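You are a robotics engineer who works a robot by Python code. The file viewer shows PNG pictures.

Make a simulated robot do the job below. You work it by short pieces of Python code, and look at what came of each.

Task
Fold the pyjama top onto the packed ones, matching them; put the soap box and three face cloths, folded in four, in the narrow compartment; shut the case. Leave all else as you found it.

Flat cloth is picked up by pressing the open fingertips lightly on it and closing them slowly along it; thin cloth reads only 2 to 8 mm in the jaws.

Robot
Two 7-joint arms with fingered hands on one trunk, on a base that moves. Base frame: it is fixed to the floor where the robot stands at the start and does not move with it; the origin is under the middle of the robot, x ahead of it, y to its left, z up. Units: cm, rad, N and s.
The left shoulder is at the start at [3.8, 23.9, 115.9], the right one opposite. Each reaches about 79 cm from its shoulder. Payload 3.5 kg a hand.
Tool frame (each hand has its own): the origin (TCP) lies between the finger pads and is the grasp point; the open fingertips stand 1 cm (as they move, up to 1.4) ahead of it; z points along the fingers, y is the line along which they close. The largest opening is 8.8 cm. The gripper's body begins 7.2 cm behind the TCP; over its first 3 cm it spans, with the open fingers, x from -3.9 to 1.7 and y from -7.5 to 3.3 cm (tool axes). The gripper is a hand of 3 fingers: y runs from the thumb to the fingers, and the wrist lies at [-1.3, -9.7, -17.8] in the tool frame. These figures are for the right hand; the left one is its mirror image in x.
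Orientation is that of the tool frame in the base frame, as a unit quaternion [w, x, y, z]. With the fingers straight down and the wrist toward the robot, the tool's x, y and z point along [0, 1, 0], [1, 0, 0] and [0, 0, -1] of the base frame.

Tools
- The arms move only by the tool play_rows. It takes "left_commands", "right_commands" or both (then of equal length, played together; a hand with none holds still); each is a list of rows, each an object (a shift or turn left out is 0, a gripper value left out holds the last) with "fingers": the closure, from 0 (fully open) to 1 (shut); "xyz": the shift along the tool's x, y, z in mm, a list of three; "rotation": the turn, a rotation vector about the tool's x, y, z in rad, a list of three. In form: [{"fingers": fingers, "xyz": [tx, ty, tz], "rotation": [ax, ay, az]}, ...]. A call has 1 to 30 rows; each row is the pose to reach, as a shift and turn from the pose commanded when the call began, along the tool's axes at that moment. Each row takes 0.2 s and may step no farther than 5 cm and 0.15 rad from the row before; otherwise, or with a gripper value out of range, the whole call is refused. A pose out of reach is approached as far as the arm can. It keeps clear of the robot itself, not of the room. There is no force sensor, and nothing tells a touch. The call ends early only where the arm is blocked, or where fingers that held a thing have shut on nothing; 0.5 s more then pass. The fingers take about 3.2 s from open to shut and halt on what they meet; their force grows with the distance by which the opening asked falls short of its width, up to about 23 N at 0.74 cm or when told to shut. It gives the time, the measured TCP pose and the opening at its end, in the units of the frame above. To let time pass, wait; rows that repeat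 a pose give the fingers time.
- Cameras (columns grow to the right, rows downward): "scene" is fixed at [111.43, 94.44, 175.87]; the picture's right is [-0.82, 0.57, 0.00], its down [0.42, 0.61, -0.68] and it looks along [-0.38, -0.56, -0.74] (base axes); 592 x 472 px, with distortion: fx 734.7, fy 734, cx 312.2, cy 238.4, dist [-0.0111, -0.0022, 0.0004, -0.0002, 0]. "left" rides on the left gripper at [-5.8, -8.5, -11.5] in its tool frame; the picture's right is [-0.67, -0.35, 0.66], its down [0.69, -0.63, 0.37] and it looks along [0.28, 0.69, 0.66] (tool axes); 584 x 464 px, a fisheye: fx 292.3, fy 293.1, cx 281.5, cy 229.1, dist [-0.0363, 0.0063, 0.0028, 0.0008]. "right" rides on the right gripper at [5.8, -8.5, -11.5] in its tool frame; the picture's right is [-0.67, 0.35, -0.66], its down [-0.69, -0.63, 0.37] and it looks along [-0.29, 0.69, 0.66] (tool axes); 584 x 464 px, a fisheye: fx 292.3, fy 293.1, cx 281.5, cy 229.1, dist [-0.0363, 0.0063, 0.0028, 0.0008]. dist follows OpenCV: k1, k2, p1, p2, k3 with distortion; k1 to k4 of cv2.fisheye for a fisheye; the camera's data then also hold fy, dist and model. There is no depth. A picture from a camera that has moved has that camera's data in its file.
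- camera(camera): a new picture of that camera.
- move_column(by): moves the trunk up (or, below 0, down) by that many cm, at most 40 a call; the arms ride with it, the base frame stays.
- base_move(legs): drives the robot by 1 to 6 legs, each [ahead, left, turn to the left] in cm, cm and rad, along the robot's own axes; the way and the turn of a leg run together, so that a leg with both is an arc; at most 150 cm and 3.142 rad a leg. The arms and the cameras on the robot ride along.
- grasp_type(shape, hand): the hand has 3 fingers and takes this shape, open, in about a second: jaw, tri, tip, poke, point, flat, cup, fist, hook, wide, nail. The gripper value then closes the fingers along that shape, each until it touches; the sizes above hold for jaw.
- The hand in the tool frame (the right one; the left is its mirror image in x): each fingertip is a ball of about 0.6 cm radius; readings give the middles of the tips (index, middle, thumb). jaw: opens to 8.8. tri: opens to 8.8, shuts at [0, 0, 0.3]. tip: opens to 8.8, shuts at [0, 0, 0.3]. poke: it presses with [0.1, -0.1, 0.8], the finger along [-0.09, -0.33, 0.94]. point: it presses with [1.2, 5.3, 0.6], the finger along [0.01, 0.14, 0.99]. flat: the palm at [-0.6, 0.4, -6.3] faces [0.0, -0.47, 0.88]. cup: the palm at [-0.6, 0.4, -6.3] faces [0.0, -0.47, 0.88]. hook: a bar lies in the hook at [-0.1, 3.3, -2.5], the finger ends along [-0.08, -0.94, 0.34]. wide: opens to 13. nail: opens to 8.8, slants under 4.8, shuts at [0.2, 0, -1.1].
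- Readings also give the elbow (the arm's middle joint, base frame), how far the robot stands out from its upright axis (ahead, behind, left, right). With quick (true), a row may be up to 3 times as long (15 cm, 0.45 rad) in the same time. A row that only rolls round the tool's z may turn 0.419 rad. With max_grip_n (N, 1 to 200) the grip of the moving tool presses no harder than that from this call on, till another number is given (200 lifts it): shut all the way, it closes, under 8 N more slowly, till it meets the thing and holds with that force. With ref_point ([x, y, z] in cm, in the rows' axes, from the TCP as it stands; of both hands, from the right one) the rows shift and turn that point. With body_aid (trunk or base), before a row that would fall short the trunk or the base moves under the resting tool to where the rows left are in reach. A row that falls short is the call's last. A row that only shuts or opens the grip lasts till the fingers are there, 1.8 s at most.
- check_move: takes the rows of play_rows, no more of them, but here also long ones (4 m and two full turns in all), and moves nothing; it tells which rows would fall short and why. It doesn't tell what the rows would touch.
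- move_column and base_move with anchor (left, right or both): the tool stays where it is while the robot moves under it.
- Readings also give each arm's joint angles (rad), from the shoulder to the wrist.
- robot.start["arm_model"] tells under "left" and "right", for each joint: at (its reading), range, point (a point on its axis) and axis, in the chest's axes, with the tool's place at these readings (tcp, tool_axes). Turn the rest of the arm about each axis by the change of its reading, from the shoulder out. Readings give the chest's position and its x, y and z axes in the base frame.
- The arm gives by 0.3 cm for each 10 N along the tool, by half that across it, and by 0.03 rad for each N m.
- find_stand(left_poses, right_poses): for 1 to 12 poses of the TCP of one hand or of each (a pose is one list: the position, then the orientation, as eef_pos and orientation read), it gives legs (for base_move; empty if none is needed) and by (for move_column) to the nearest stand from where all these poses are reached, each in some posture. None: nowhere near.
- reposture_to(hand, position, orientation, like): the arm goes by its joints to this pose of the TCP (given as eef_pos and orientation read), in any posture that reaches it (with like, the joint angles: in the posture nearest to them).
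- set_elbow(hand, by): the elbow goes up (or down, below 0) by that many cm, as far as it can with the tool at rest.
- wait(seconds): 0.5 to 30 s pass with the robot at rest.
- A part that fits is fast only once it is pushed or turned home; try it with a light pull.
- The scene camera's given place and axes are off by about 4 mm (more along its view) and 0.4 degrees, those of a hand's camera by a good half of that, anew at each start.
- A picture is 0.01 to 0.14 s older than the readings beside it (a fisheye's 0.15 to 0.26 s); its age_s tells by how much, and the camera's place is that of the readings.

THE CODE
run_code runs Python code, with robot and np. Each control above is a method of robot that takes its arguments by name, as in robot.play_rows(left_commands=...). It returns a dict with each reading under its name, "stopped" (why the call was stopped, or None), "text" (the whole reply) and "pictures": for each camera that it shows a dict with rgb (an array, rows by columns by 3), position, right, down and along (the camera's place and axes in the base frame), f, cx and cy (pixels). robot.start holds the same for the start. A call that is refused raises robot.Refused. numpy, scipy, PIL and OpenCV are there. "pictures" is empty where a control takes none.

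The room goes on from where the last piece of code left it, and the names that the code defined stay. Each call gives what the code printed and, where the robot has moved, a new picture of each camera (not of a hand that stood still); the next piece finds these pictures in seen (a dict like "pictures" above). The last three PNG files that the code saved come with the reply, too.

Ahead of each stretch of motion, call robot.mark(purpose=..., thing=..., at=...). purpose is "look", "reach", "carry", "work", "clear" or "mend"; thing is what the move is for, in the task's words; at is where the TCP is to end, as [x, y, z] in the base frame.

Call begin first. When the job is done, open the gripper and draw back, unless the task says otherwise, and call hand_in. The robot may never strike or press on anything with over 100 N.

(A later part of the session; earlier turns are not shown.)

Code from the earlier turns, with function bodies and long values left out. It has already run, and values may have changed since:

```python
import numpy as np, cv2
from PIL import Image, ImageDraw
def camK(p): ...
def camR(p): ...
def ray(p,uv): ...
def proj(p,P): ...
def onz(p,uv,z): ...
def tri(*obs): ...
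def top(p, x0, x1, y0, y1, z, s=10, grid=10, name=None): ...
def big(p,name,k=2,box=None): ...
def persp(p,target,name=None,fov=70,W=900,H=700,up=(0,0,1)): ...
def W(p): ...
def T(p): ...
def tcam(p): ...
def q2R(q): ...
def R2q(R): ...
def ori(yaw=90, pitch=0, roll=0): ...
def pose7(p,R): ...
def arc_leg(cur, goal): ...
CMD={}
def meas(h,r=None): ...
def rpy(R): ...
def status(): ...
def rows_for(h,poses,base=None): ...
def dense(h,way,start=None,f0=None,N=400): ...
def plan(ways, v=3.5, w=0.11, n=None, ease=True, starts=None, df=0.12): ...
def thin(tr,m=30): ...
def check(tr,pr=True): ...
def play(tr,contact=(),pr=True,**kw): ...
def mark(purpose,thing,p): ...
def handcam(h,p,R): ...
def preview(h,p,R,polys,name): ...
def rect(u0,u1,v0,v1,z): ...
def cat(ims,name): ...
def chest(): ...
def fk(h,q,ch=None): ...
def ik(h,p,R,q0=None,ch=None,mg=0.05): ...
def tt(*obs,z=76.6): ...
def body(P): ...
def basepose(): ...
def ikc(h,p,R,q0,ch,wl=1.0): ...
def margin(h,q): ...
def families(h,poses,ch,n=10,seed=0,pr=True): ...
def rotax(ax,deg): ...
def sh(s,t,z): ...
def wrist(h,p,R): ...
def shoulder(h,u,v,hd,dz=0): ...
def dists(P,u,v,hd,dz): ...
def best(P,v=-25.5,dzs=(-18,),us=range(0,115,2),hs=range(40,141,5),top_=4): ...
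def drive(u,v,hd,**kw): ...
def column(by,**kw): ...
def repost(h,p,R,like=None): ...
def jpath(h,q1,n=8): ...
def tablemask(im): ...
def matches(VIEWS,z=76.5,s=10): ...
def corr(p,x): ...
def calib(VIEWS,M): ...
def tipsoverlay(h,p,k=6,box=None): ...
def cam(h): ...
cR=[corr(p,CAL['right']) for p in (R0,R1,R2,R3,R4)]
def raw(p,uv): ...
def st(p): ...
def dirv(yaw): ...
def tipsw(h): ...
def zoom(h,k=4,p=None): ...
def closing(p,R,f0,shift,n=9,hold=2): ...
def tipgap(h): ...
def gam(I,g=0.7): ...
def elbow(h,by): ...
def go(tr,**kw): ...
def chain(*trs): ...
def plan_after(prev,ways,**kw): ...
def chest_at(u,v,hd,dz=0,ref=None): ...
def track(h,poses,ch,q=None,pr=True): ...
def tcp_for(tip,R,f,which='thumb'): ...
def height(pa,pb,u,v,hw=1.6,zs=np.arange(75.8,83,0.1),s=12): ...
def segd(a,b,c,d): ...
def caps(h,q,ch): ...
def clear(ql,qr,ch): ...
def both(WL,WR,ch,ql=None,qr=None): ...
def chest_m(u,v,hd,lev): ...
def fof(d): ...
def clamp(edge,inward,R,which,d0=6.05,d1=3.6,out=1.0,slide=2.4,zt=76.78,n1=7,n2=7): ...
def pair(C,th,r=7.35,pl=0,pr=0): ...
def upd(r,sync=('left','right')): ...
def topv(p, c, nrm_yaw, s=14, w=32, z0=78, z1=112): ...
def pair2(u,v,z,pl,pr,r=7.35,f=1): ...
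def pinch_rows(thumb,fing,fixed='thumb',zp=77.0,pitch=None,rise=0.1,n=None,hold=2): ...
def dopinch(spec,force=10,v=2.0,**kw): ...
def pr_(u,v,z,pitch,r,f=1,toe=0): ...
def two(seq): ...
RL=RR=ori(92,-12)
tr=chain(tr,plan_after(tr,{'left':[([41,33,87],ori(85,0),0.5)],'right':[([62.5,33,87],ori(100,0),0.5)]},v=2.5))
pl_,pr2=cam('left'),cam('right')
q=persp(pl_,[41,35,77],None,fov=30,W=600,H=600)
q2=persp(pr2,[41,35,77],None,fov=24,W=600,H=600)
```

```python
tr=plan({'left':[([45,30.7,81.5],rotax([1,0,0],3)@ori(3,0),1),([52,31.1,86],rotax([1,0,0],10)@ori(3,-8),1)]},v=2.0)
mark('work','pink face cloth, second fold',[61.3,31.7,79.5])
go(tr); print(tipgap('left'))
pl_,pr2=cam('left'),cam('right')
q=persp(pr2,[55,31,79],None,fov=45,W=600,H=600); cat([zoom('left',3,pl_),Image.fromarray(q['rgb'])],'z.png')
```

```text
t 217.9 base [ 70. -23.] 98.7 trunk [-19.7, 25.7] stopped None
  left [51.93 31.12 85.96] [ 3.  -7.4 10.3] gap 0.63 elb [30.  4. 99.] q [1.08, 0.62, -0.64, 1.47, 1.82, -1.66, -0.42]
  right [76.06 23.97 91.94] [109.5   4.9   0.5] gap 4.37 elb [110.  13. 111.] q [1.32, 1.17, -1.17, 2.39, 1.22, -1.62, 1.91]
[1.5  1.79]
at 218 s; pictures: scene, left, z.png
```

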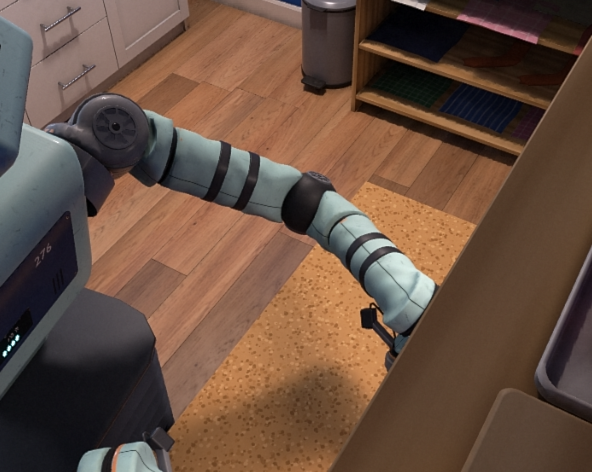

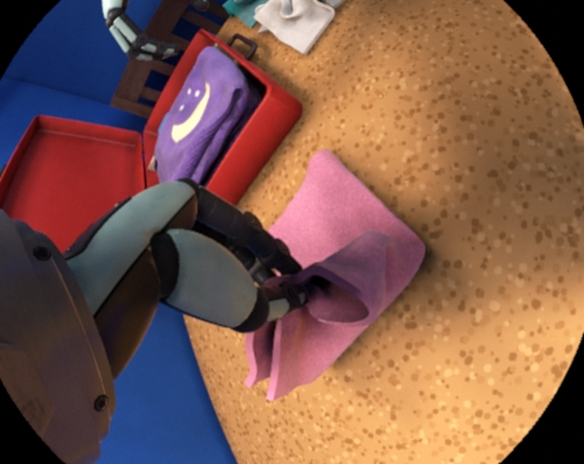

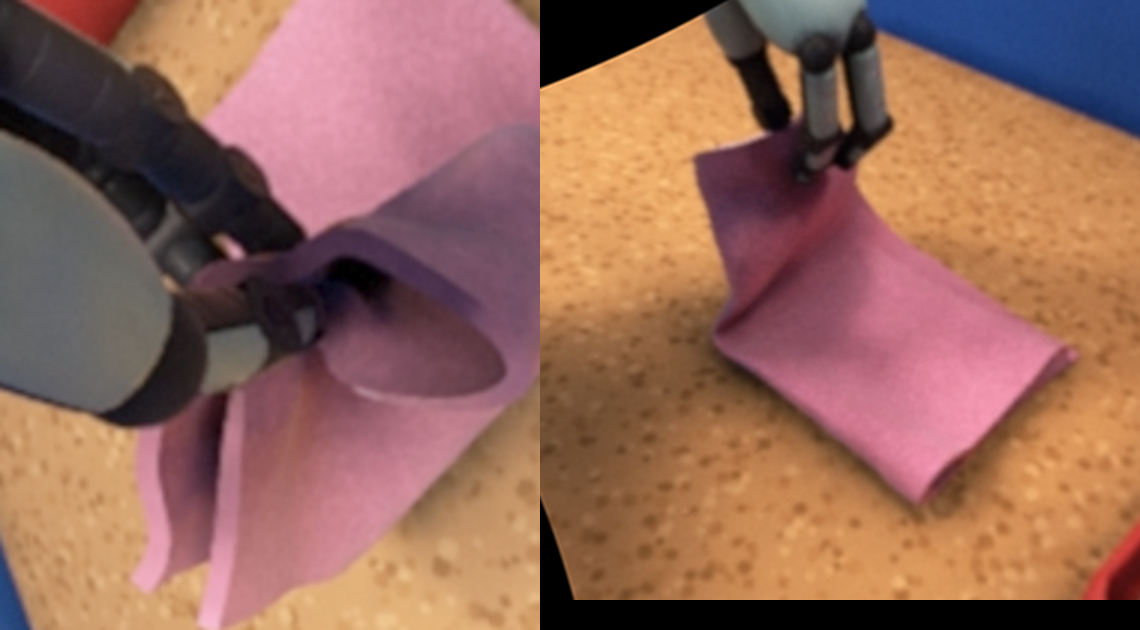

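```python
RL=rotax([1,0,0],12)@ori(3,-32)
tr=plan({'left':[([57.5,31.4,84],rotax([1,0,0],12)@ori(3,-20),1),([61.8,31.7,79.8],RL,1)]},v=1.8)
go(tr); print(tipgap('left'))
pl_,pr2=cam('left'),cam('right')
cat([gam(top(p,44,72,20,46,77.2,s=20,grid=2),1) for p in (pl_,pr2)],'a.png')
```

```text
t 220.3 base [ 70. -23.] 98.7 trunk [-19.7, 25.7] stopped None
  left [61.84 31.67 79.78] [  3.1 -31.7  11.9] gap 0.63 elb [ 42.   9. 100.] q [1.28, 0.27, -0.98, 1.21, 1.46, -1.74, -0.08]
  right [76.12 23.98 91.94] [109.5   4.9   0.6] gap 4.37 elb [110.  13. 111.] q [1.32, 1.17, -1.17, 2.39, 1.22, -1.62, 1.91]
[1.5  1.73]
at 220 s; pictures: scene, left, a.png
```

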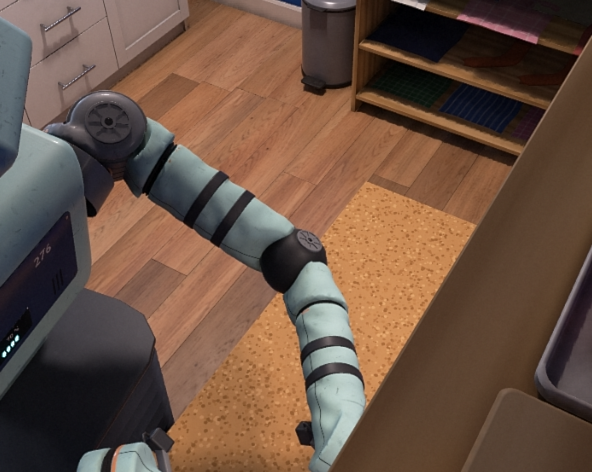

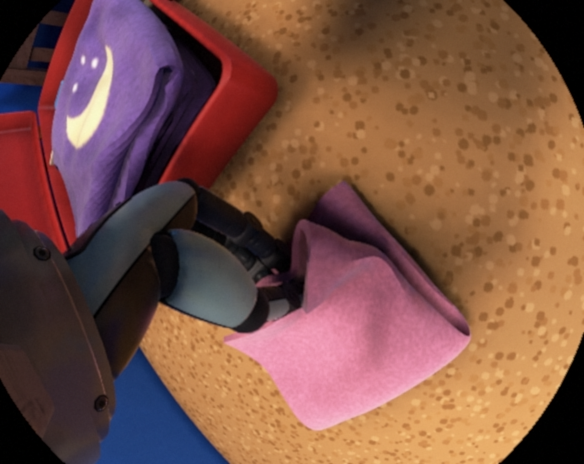

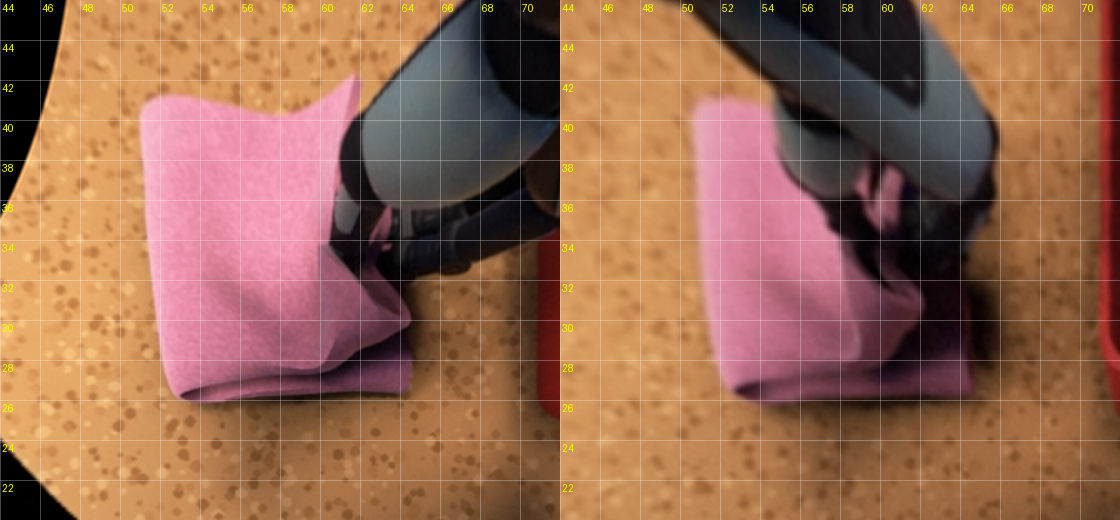

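```python
R2_=rotax([1,0,0],12)@ori(3,-5); R3_=rotax([1,0,0],12)@ori(3,8)
tr=plan({'left':[([62.3,31.5,79.8],rotax([1,0,0],12)@ori(3,-25),0.78),(tcp_for([62.3,31.4,78.6],R2_,0.78),R2_,0.78),(tcp_for([63.8,31.4,78.5],R3_,0.8),R3_,0.8),([63.5,31,84],R3_,0.75),([47,30,91],ori(45,0),0.5)]},v=2.8,w=0.12,df=0.08)
mark('clear','pink face cloth',[47,30,91])
go(tr)
pl_,pr2=cam('left'),cam('right')
cat([gam(top(p,44,72,20,46,77.4,s=20,grid=2),1) for p in (pl_,pr2)],'a.png')
```

```text
t 224.8 base [ 70. -23.] 98.7 trunk [-19.7, 25.7] stopped None
  left [46.99 30.01 91.  ] [44.9  0.1  0. ] gap 4.33 elb [ 25.   0. 101.] q [1.01, 0.85, -0.57, 1.71, 1.7, -1.5, 0.31]
  right [76.02 23.96 91.95] [109.5   4.9   0.5] gap 4.37 elb [110.  13. 111.] q [1.32, 1.17, -1.17, 2.39, 1.22, -1.62, 1.91]
at 225 s; pictures: scene, left, a.png
```

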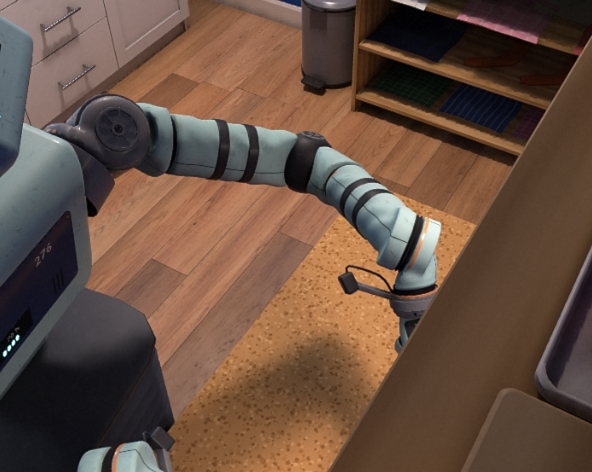

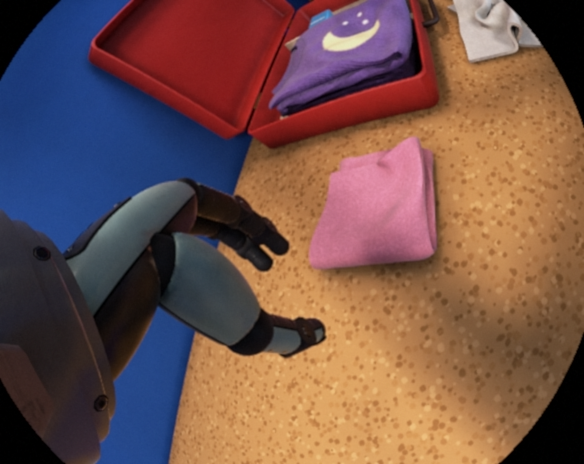

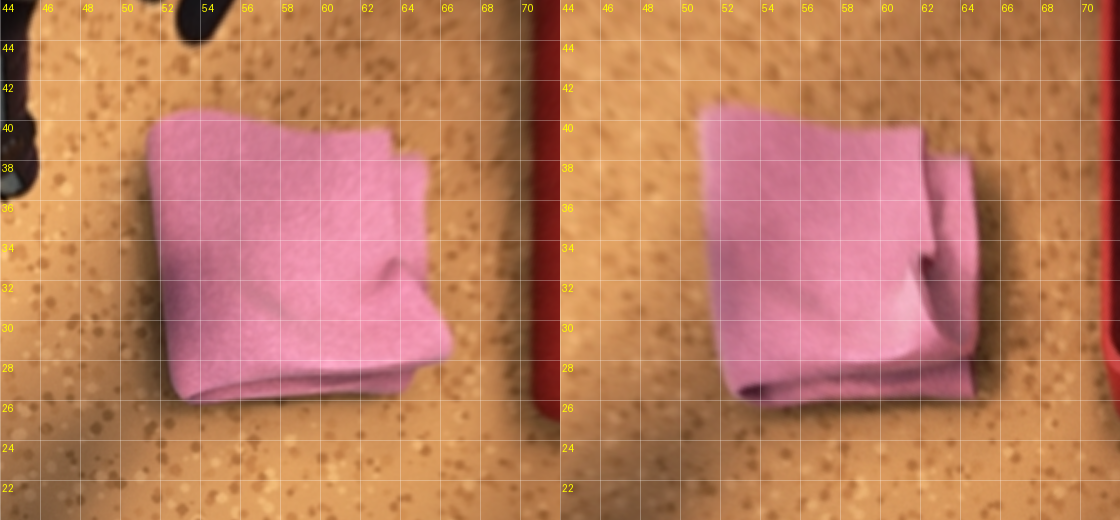

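```python
RR=ori(93,20)
c=clamp((57.8,26.15),dirv(93),RR,'thumb',d0=5.9,d1=3.2,out=0.9,slide=2.6,zt=76.72,n1=7,n2=7)
tr=plan({'right':[([63,25,85],ori(97,17),0.47),(c[0][0]+[0,-0.8,1.5],RR,c[0][2]),c[0]],'left':[([42,30,91],ori(55,0),0.5),([40,29,91],ori(60,0),0.5),([40,29,91],ori(60,0),0.5)]},v=2.8)
tr['right']+=c[1:]; tr['left']+=[tr['left'][-1]]*(len(c)-1)
mark('reach','pink face cloth, folded',c[-1][0])
go(tr,contact=('right',),max_grip_n=10)
print(tipgap('right'),tipsw('right'))
pl_,pr2=cam('left'),cam('right')
q=persp(pl_,[58,31,78],None,fov=45,W=600,H=600); cat([zoom('right',3,pr2),Image.fromarray(q['rgb'])],'z.png')
```

```text
t 229.9 base [ 70. -23.] 98.7 trunk [-19.7, 25.7] stopped None
  left [39.89 28.96 90.95] [60.   0.  -0.2] gap 4.33 elb [ 21.  -4. 102.] q [0.91, 1.0, -0.5, 1.78, 1.62, -1.45, 0.48]
  right [57.57 29.14 77.6 ] [93.2 20.2 -0.1] gap 1.55 elb [ 87.  16. 100.] q [1.32, 0.31, -1.52, 1.56, 0.74, -1.86, 2.44]
[2.28 2.55] [[56.97, 30.42, 77.74], [58.4, 30.62, 77.79], [57.57, 28.27, 77.27]]
at 230 s; pictures: scene, right, left, z.png
```

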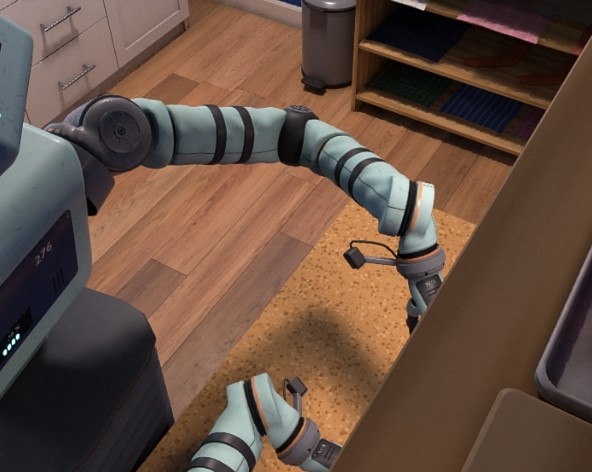

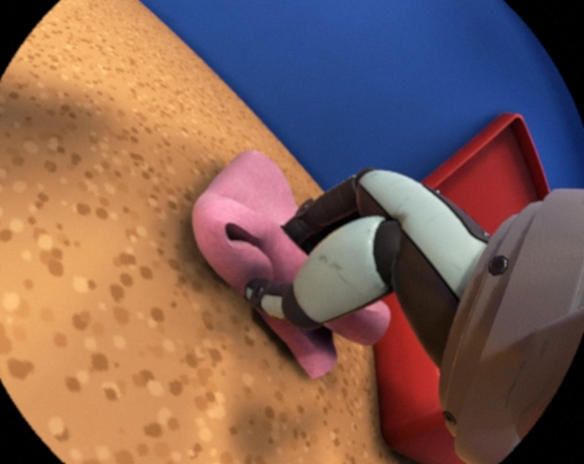

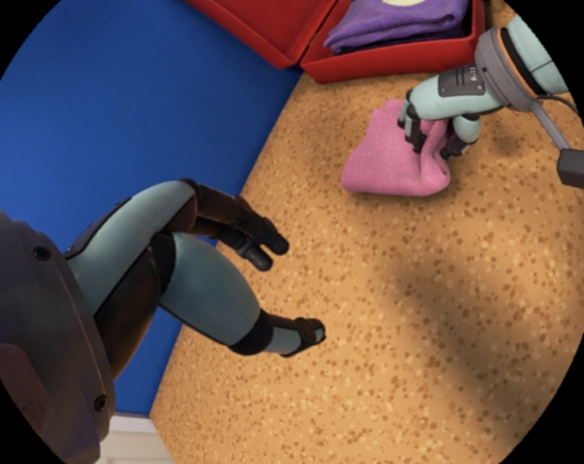

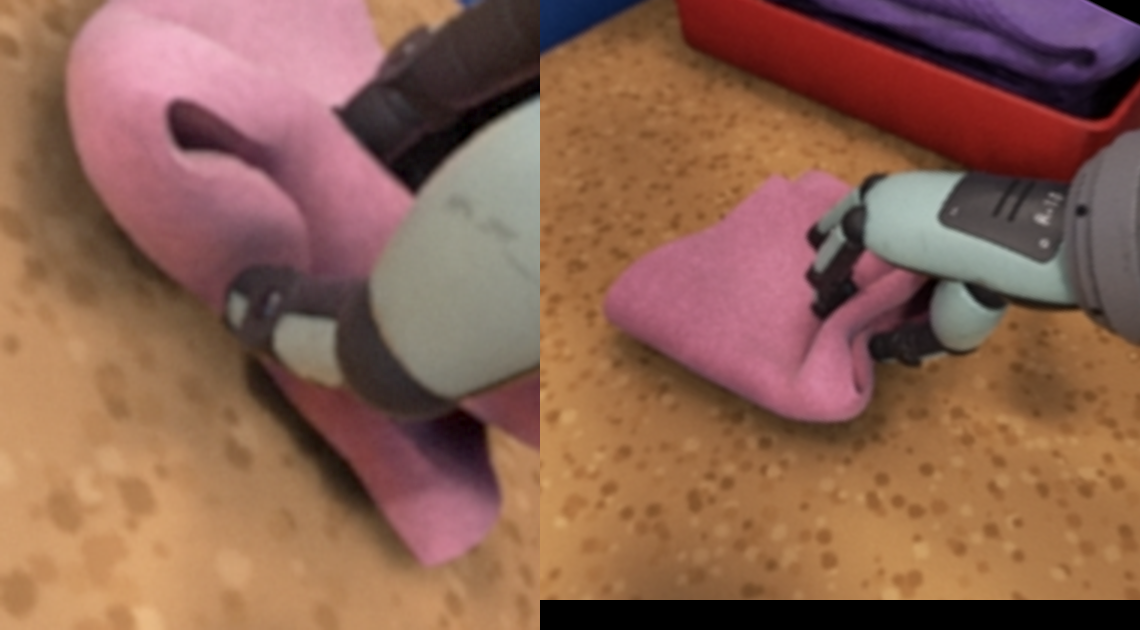

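```python
mark('carry','pink face cloth',[106,34,79])
tr=plan({'right':[([57.6,31,83],ori(93,20),1),([62,33,96],ori(93,15),1)]},v=2.3)
go(tr); print(tipgap('right'))
pl_,pr2=cam('left'),cam('right')
q=persp(pl_,[62,33,91],None,fov=50,W=600,H=600); cat([zoom('right',3,pr2),Image.fromarray(q['rgb'])],'z.png')
```

```text
t 232.5 base [ 70. -23.] 98.7 trunk [-19.7, 25.7] stopped None
  left [39.89 29.01 90.93] [60.   0.  -0.2] gap 4.33 elb [ 21.  -4. 102.] q [0.9, 1.0, -0.5, 1.78, 1.62, -1.45, 0.48]
  right [61.93 32.92 95.95] [93.4 15.1 -0.3] gap 1.26 elb [ 93.  19. 110.] q [1.56, 0.6, -1.22, 1.83, 1.24, -2.02, 2.25]
[2.04 2.37]
at 233 s; pictures: scene, right, z.png
```

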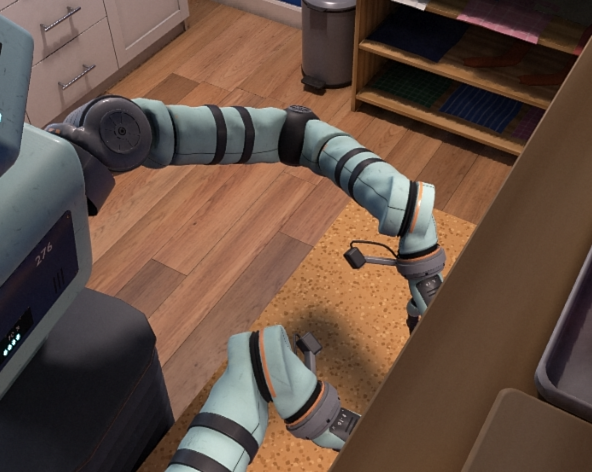

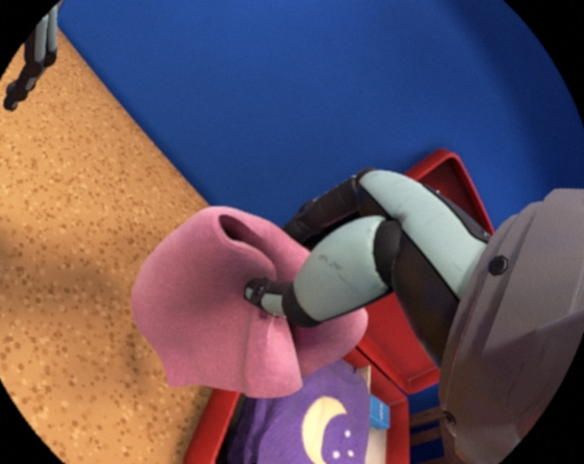

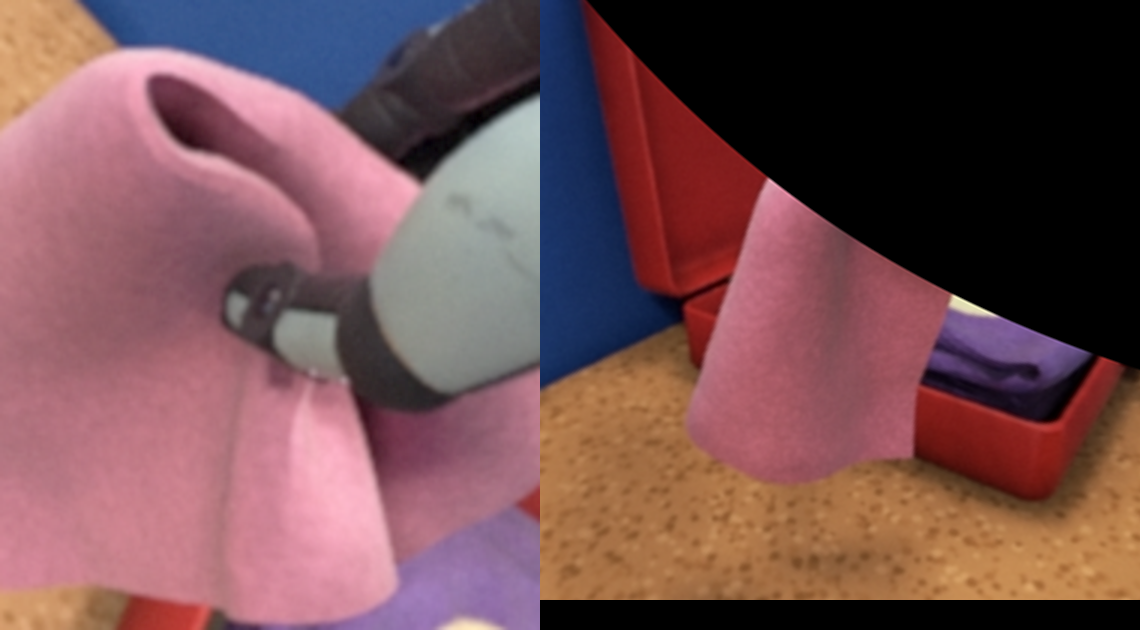

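```python
tr=plan({'right':[([80,36,99],ori(92,15),1),([100,40,98],ori(90,15),1),([105.6,41.5,94],ori(90,15),1),([105.6,42,90],ori(90,15),1)]},v=3.8)
go(tr); print(tipgap('right'))
pr2=cam('right'); cat([gam(top(pr2,92,122,22,58,78,s=16,grid=2),1)],'a.png')
```

```text
t 237.7 base [ 70. -23.] 98.7 trunk [-19.7, 25.7] stopped None
  left [40.03 29.02 90.97] [60.  -0.1 -0.1] gap 4.33 elb [ 21.  -4. 102.] q [0.91, 1.0, -0.5, 1.78, 1.62, -1.45, 0.48]
  right [105.6   41.98  89.87] [90.1 14.9  0.1] gap 1.26 elb [119.   3. 114.] q [0.96, 1.59, -1.04, 1.74, 0.96, -0.69, 1.27]
[2.04 2.37]
at 238 s; pictures: scene, right, a.png
```

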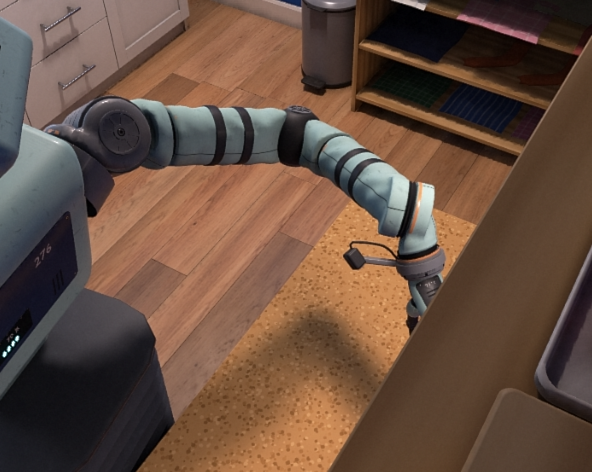

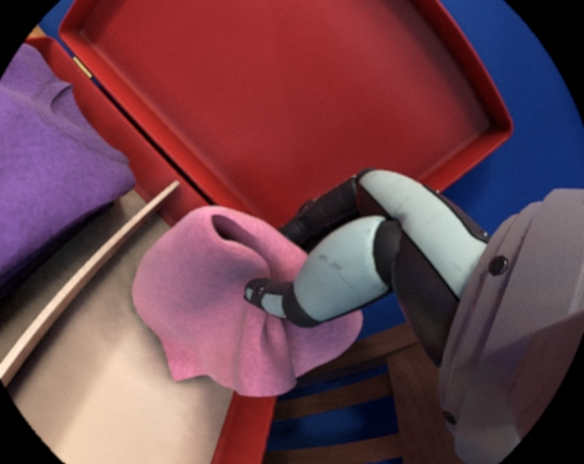

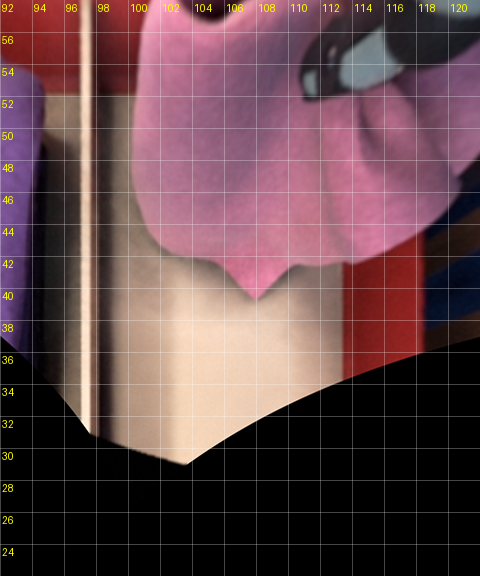

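```python
tr=plan({'right':[([105.5,46,91.5],ori(90,18),1),([105.5,45,89.2],ori(90,18),1),([105.5,41,87.3],ori(90,18),1),([105.5,37.3,84.3],ori(90,15),1),([105.5,34.5,81],ori(90,10),1),([105.5,33.4,79.2],ori(90,8),1)]},v=1.5)
go(tr); print(tipgap('right'))
mark('clear','pink face cloth',[100,30,93])
tr={'right':[(np.array([105.5,33.5,79.3]),ori(90,8),f) for f in (0.8,0.7,0.62)]}
tr=chain(tr,plan_after(tr,{'right':[([105.5,33.0,82.5],ori(90,8),0.6),([106,29,94],ori(90,3),0.5)]},v=2.5))
go(tr)
pr2=cam('right'); cat([gam(top(pr2,92,122,22,58,77.8,s=18,grid=2),1),gam(top(pr2,72,122,-4,32,76.5,s=14,grid=2),1)],'a.png')
```

```text
t 241.7 base [ 70. -23.] 98.7 trunk [-19.7, 25.7] stopped None
  left [39.99 29.01 90.96] [60.  -0.1 -0.1] gap 4.33 elb [ 21.  -4. 102.] q [0.91, 1.0, -0.5, 1.78, 1.62, -1.45, 0.48]
  right [105.41  33.4   79.34] [89.8  8.   0.2] gap 1.0 elb [120.   0. 111.] q [0.62, 1.58, -0.97, 1.89, 0.65, -0.69, 1.55]
[2.07 2.28]
t 244.8 base [ 70. -23.] 98.7 trunk [-19.7, 25.7] stopped None
  left [40.02 29.01 90.96] [60.  -0.1 -0.1] gap 4.33 elb [ 21.  -4. 102.] q [0.91, 1.0, -0.5, 1.78, 1.62, -1.45, 0.48]
  right [106.02  28.96  93.91] [89.9  2.9 -0.3] gap 4.25 elb [120.  -5. 123.] q [0.8, 2.0, -0.91, 2.14, 1.34, -0.75, 1.22]
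at 245 s; pictures: scene, right, a.png
```

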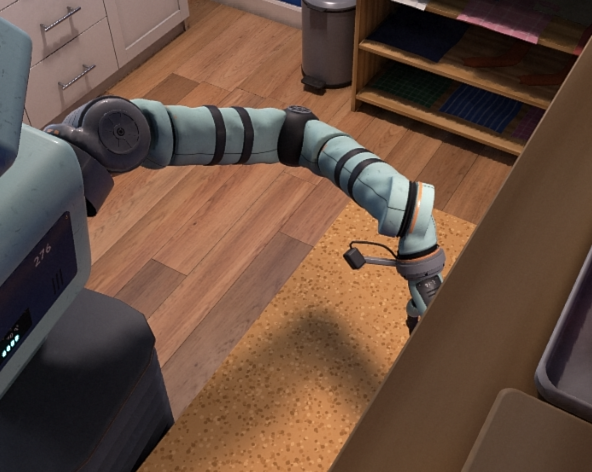

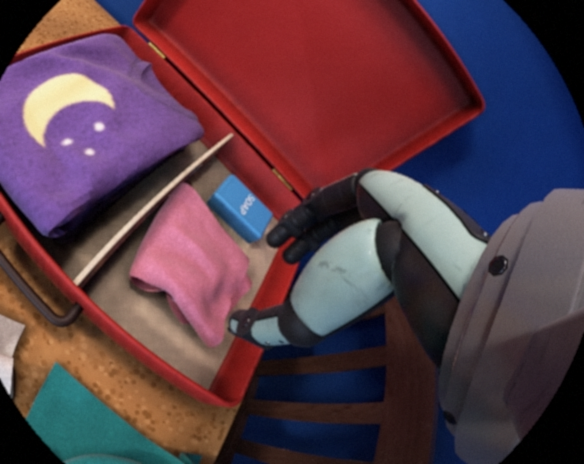

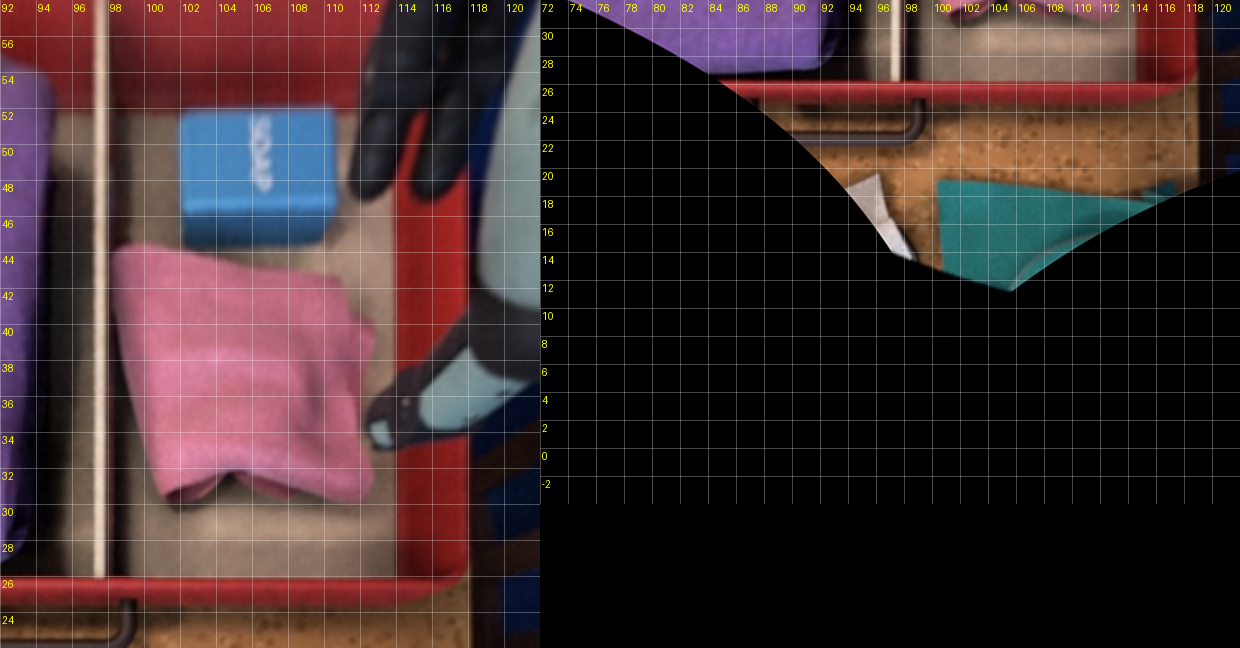

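```python
PA=pr2
mark('reach','white face cloth, far corners',[95,18,77.2])
tr=plan({'left':[([58,25,91],ori(75,3),0.55),([78,20,88],ori(85,3),0.6)],'right':[([102,24,92],ori(92,3),0.55),([97,20,88],ori(95,3),0.6)]},v=4)
go(tr)
pl_,pr2=cam('left'),cam('right')
cat([gam(top(p,74,102,-2,26,76.5,s=21,grid=2),1) for p in (pl_,pr2)],'a.png')
q=persp(PA,[105,37,78],None,fov=42,W=600,H=600); q2=persp(pr2,[105,37,78],None,fov=42,W=600,H=600); cat([Image.fromarray(q['rgb']),Image.fromarray(q2['rgb'])],'b.png')
```

```text
t 248.4 base [ 70. -23.] 98.7 trunk [-19.7, 25.7] stopped None
  left [78.11 20.16 87.95] [84.9  2.9  0.1] gap 3.55 elb [48.  8. 98.] q [1.27, 0.06, -1.1, 1.76, 1.16, -2.22, 2.12]
  right [97.05 20.07 88.03] [95.1  3.1 -0. ] gap 3.51 elb [120.  -4. 120.] q [0.28, 1.89, -0.51, 2.52, 0.86, -1.0, 1.8]
at 248 s; pictures: scene, right, left, a.png, b.png
```

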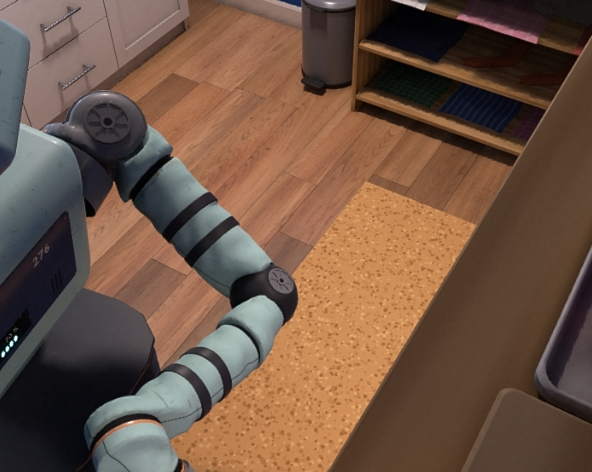

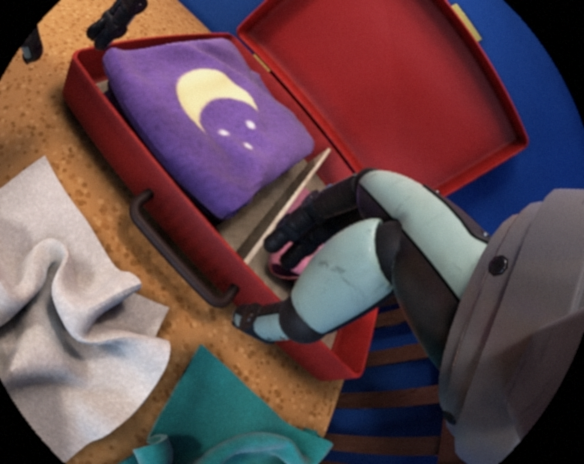

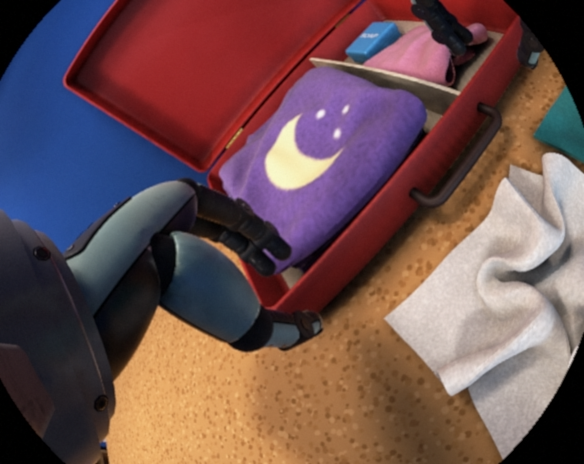

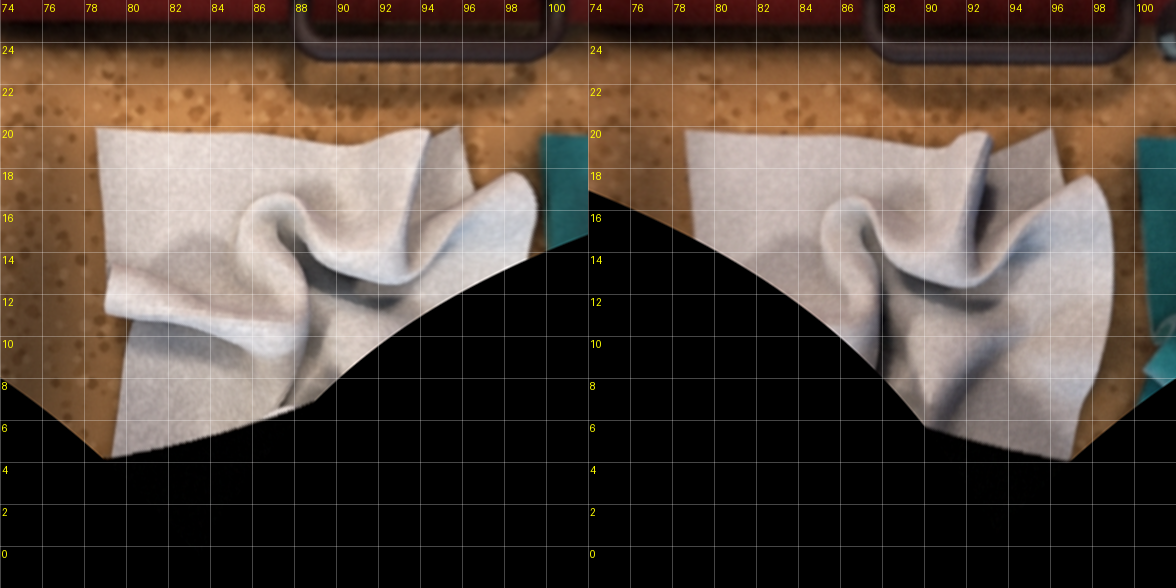

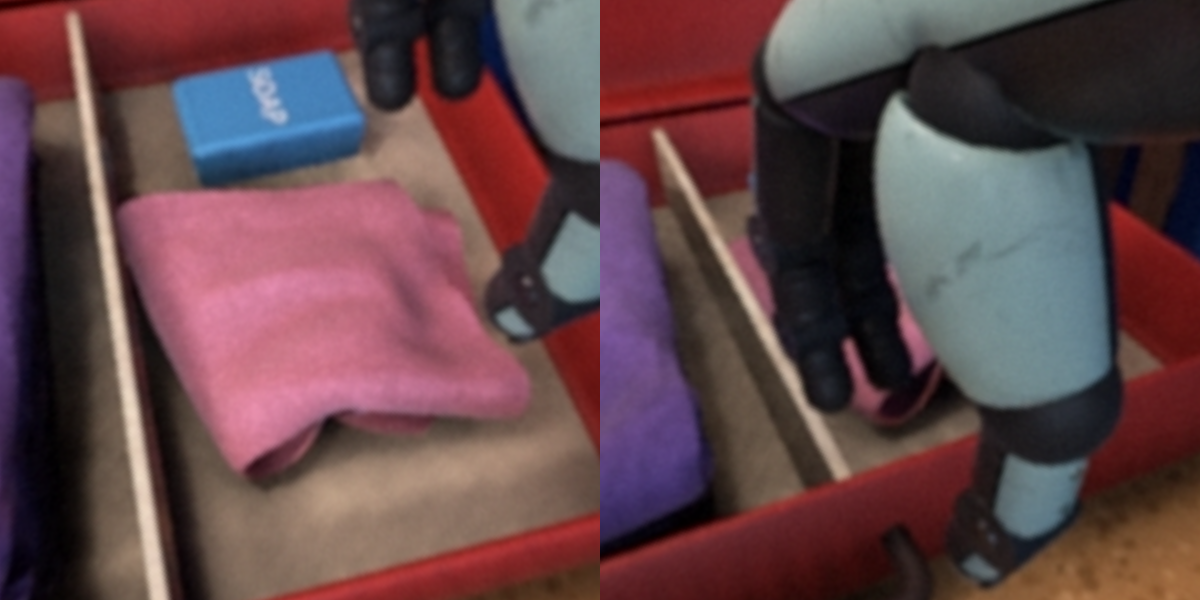

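```python
q=persp(pl_,[105,37,78],None,fov=30,W=900,H=700); gam(Image.fromarray(q['rgb']),0.7).save('a.png')
q2=persp(PA,[105,35,78],None,fov=32,W=900,H=700); gam(Image.fromarray(q2['rgb']),0.7).save('b.png')
print(pl_['position'],PA['position'])
```

```text
[83.44475841 10.57100519 98.93632623] [100.57929355  19.83176434 104.93325335]
at 248 s; pictures: a.png, b.png
```

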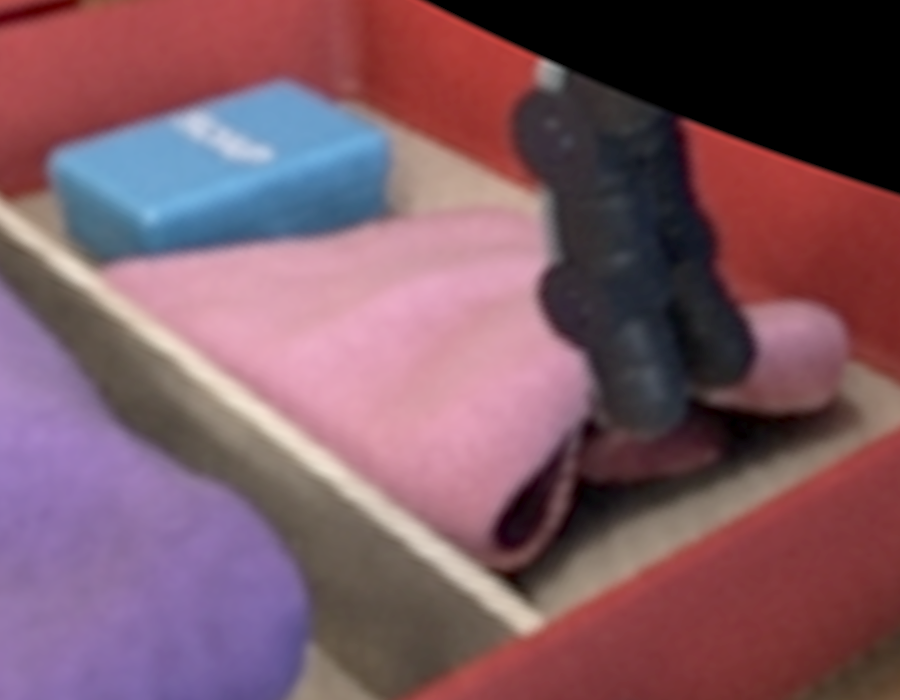

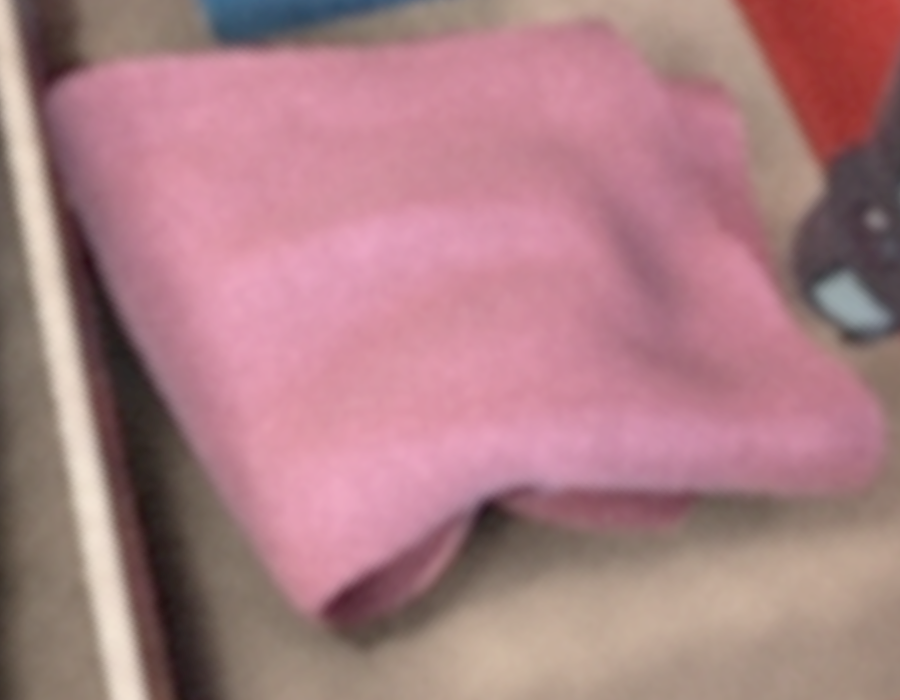

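```python
print('lip end',tri((q,(722,452)),(q2,(685,520))))
print('lip left',tri((q,(585,470)),(q2,(505,500))))
print('notch',tri((q,(582,420)),(q2,(488,492))))
print('centre corner',tri((q,(505,565)),(q2,(322,622))))
print('top right end',tri((q,(845,365)),(q2,(880,455))))
for v in (33,36,39,42): print(v,[height(PA,pl_,u,v,zs=np.arange(76.5,83,0.1)) for u in (102,104,106,108)])
```

```text
lip end (array([108.43,  30.95,  76.71]), [0.25, 0.25])
lip left (array([105.15,  32.15,  77.03]), [0.18, 0.18])
notch (array([104.56,  31.65,  78.86]), [0.24, 0.24])
centre corner (array([101.16,  30.44,  77.49]), [0.07, 0.07])
top right end (array([112.31,  30.77,  77.65]), [0.19, 0.19])
33 [(80.2, 0.32), (80.4, 0.08), (82.6, 0.25), (82.5, 0.41)]
36 [(78.8, 0.71), (80.8, 0.5), (76.9, 0.36), (82.9, 0.22)]
39 [(79.2, 0.45), (79.9, 0.5), (79.9, 0.49), (80.3, 0.39)]
42 [(78.9, 0.86), (78.7, 0.76), (78.5, 0.75), (78.3, 0.66)]
at 248 s; pictures: none, as the robot has not moved
```

```python
def sideview(p,P,Rm,s=36,x=0):
    Y,Zz=np.meshgrid(-9+(np.arange(16*s)+.5)/s,-11+(np.arange(13*s)+.5)/s)
    pts=P+np.stack([np.full(Y.size,x),Y.ravel(),Zz.ravel()],1)@Rm.T
    uv=proj(p,pts).astype(np.float32); I=gam(Image.fromarray(cv2.remap(p['rgb'],uv[:,0].reshape(Y.shape),uv[:,1].reshape(Y.shape),cv2.INTER_CUBIC))); d=ImageDraw.Draw(I,'RGBA')
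    for y in range(-9,7): d.line([((y+9)*s,0),((y+9)*s,13*s)],fill=(255,255,255,70)); d.text(((y+9)*s+2,2),str(y),fill=(255,255,0))
    for z in range(-11,2): d.line([(0,(z+11)*s),(16*s,(z+11)*s)],fill=(255,255,255,70)); d.text((2,(z+11)*s+2),str(z),fill=(255,255,0))
    return I
P0,R0_=meas('right',robot.start)
cat([sideview(cR[0],P0,R0_),sideview(pr2,*meas('right'))],'a.png')
```

```text
at 248 s; pictures: a.png
```

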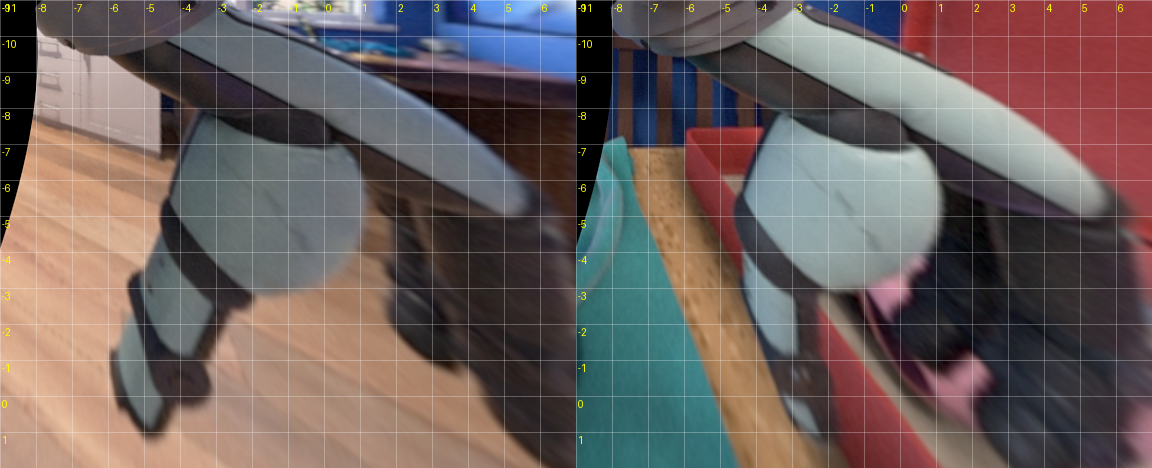

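```python
mark('mend','pink face cloth, pleated lower half',[101.9,32.8,77.8])
RR=ori(88,12)
tr=plan({'left':[([62,24,91],ori(75,3),0.55),([42,24,92],ori(65,0),0.5)],'right':[([100.5,31.5,88],ori(90,10),0.4),([101.9,32.8,82.5],RR,0.36)]},v=4)
go(tr)
pr2=cam('right'); cat([gam(top(pr2,94,116,24,46,77.5,s=26,grid=2),1)],'a.png'); print(tipsw('right'))
```

```text
t 251.7 base [ 70. -23.] 98.7 trunk [-19.7, 25.7] stopped None
  left [41.93 23.87 91.99] [65.2  0.   0.1] gap 4.22 elb [ 19.  -6. 102.] q [0.83, 1.09, -0.49, 2.05, 1.56, -1.49, 0.78]
  right [101.85  32.76  82.47] [88.  11.9  0.3] gap 5.55 elb [120.  -2. 107.] q [0.36, 1.46, -0.55, 2.03, 0.7, -0.97, 1.55]
[[101.38, 36.17, 82.76], [102.94, 36.01, 82.8], [101.71, 29.46, 81.52]]
at 252 s; pictures: scene, right, left, a.png
```

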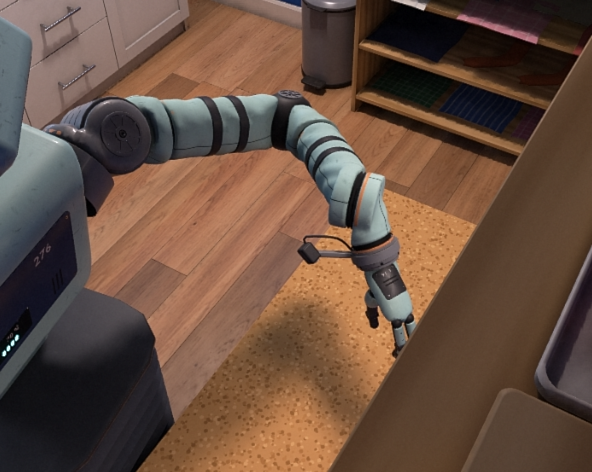

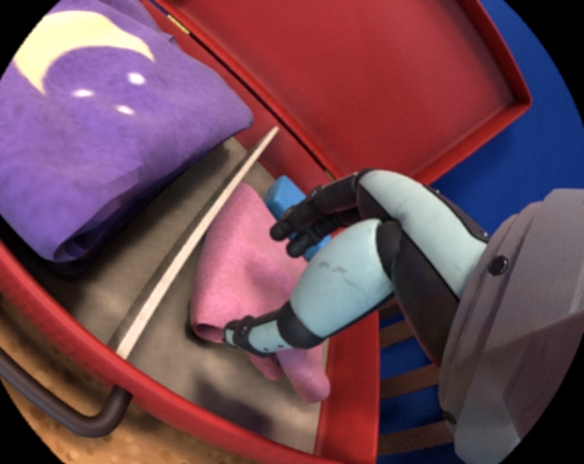

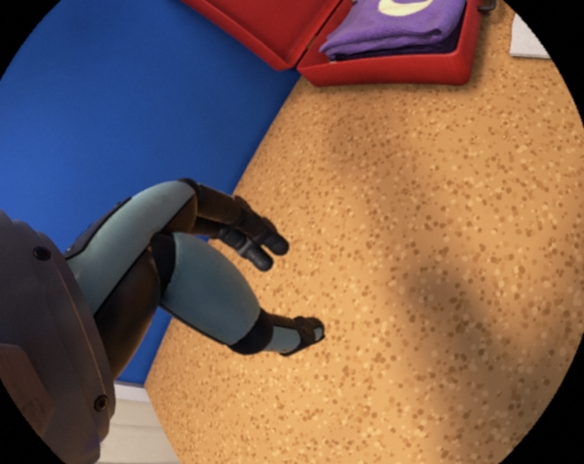

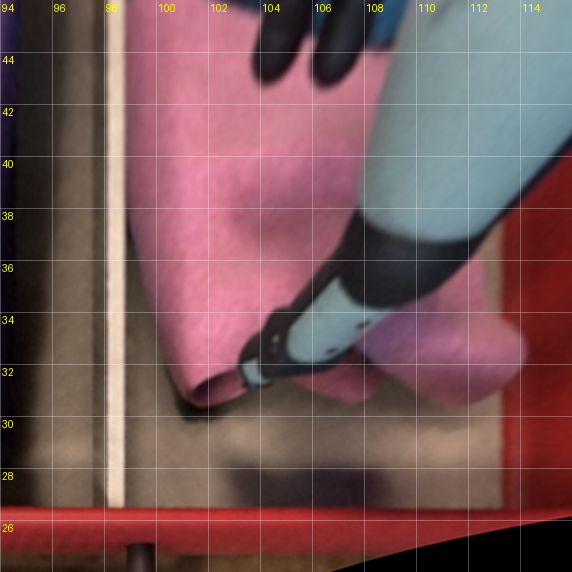

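```python
elbow('right',9); CMD['right']=meas('right')
RR=ori(88,12); p=np.array([101.7,32.8,78.2])
tr=plan({'right':[(p,RR,0.36)]},v=1.3)
tr['right']+=[(p+[0,0.1*min(1,i/10),-0.4*min(1,i/10)],RR,min(1,0.36+0.055*i)) for i in range(1,15)]
go(tr,contact=('right',),max_grip_n=10); print(tipgap('right'),tipsw('right'))
cat([zoom('right',3)],'z.png')
```

```text
t 253.2 base [ 70. -23.] 98.7 trunk [-19.7, 25.7] stopped None
  left [41.95 23.83 91.99] [65.2  0.   0.1] gap 4.22 elb [ 19.  -6. 102.] q [0.83, 1.09, -0.49, 2.06, 1.55, -1.49, 0.78]
  right [101.83  32.78  82.5 ] [88.  12.   0.2] gap 5.55 elb [119.   3. 115.] q [1.16, 1.64, -1.56, 2.06, 0.46, -0.83, 1.98]
t 258.2 base [ 70. -23.] 98.7 trunk [-19.7, 25.7] stopped None
  left [41.9  23.79 91.99] [65.2  0.   0.1] gap 4.22 elb [ 19.  -6. 102.] q [0.83, 1.09, -0.49, 2.06, 1.55, -1.49, 0.78]
  right [101.65  33.02  78.14] [88.2 12.5 -0.2] gap 1.7 elb [118.   4. 113.] q [1.09, 1.54, -1.59, 1.97, 0.31, -0.84, 2.11]
[2.41 2.9 ] [[101.29, 34.53, 78.15], [102.65, 34.84, 78.22], [101.59, 32.17, 77.77]]
at 258 s; pictures: scene, right, z.png
```

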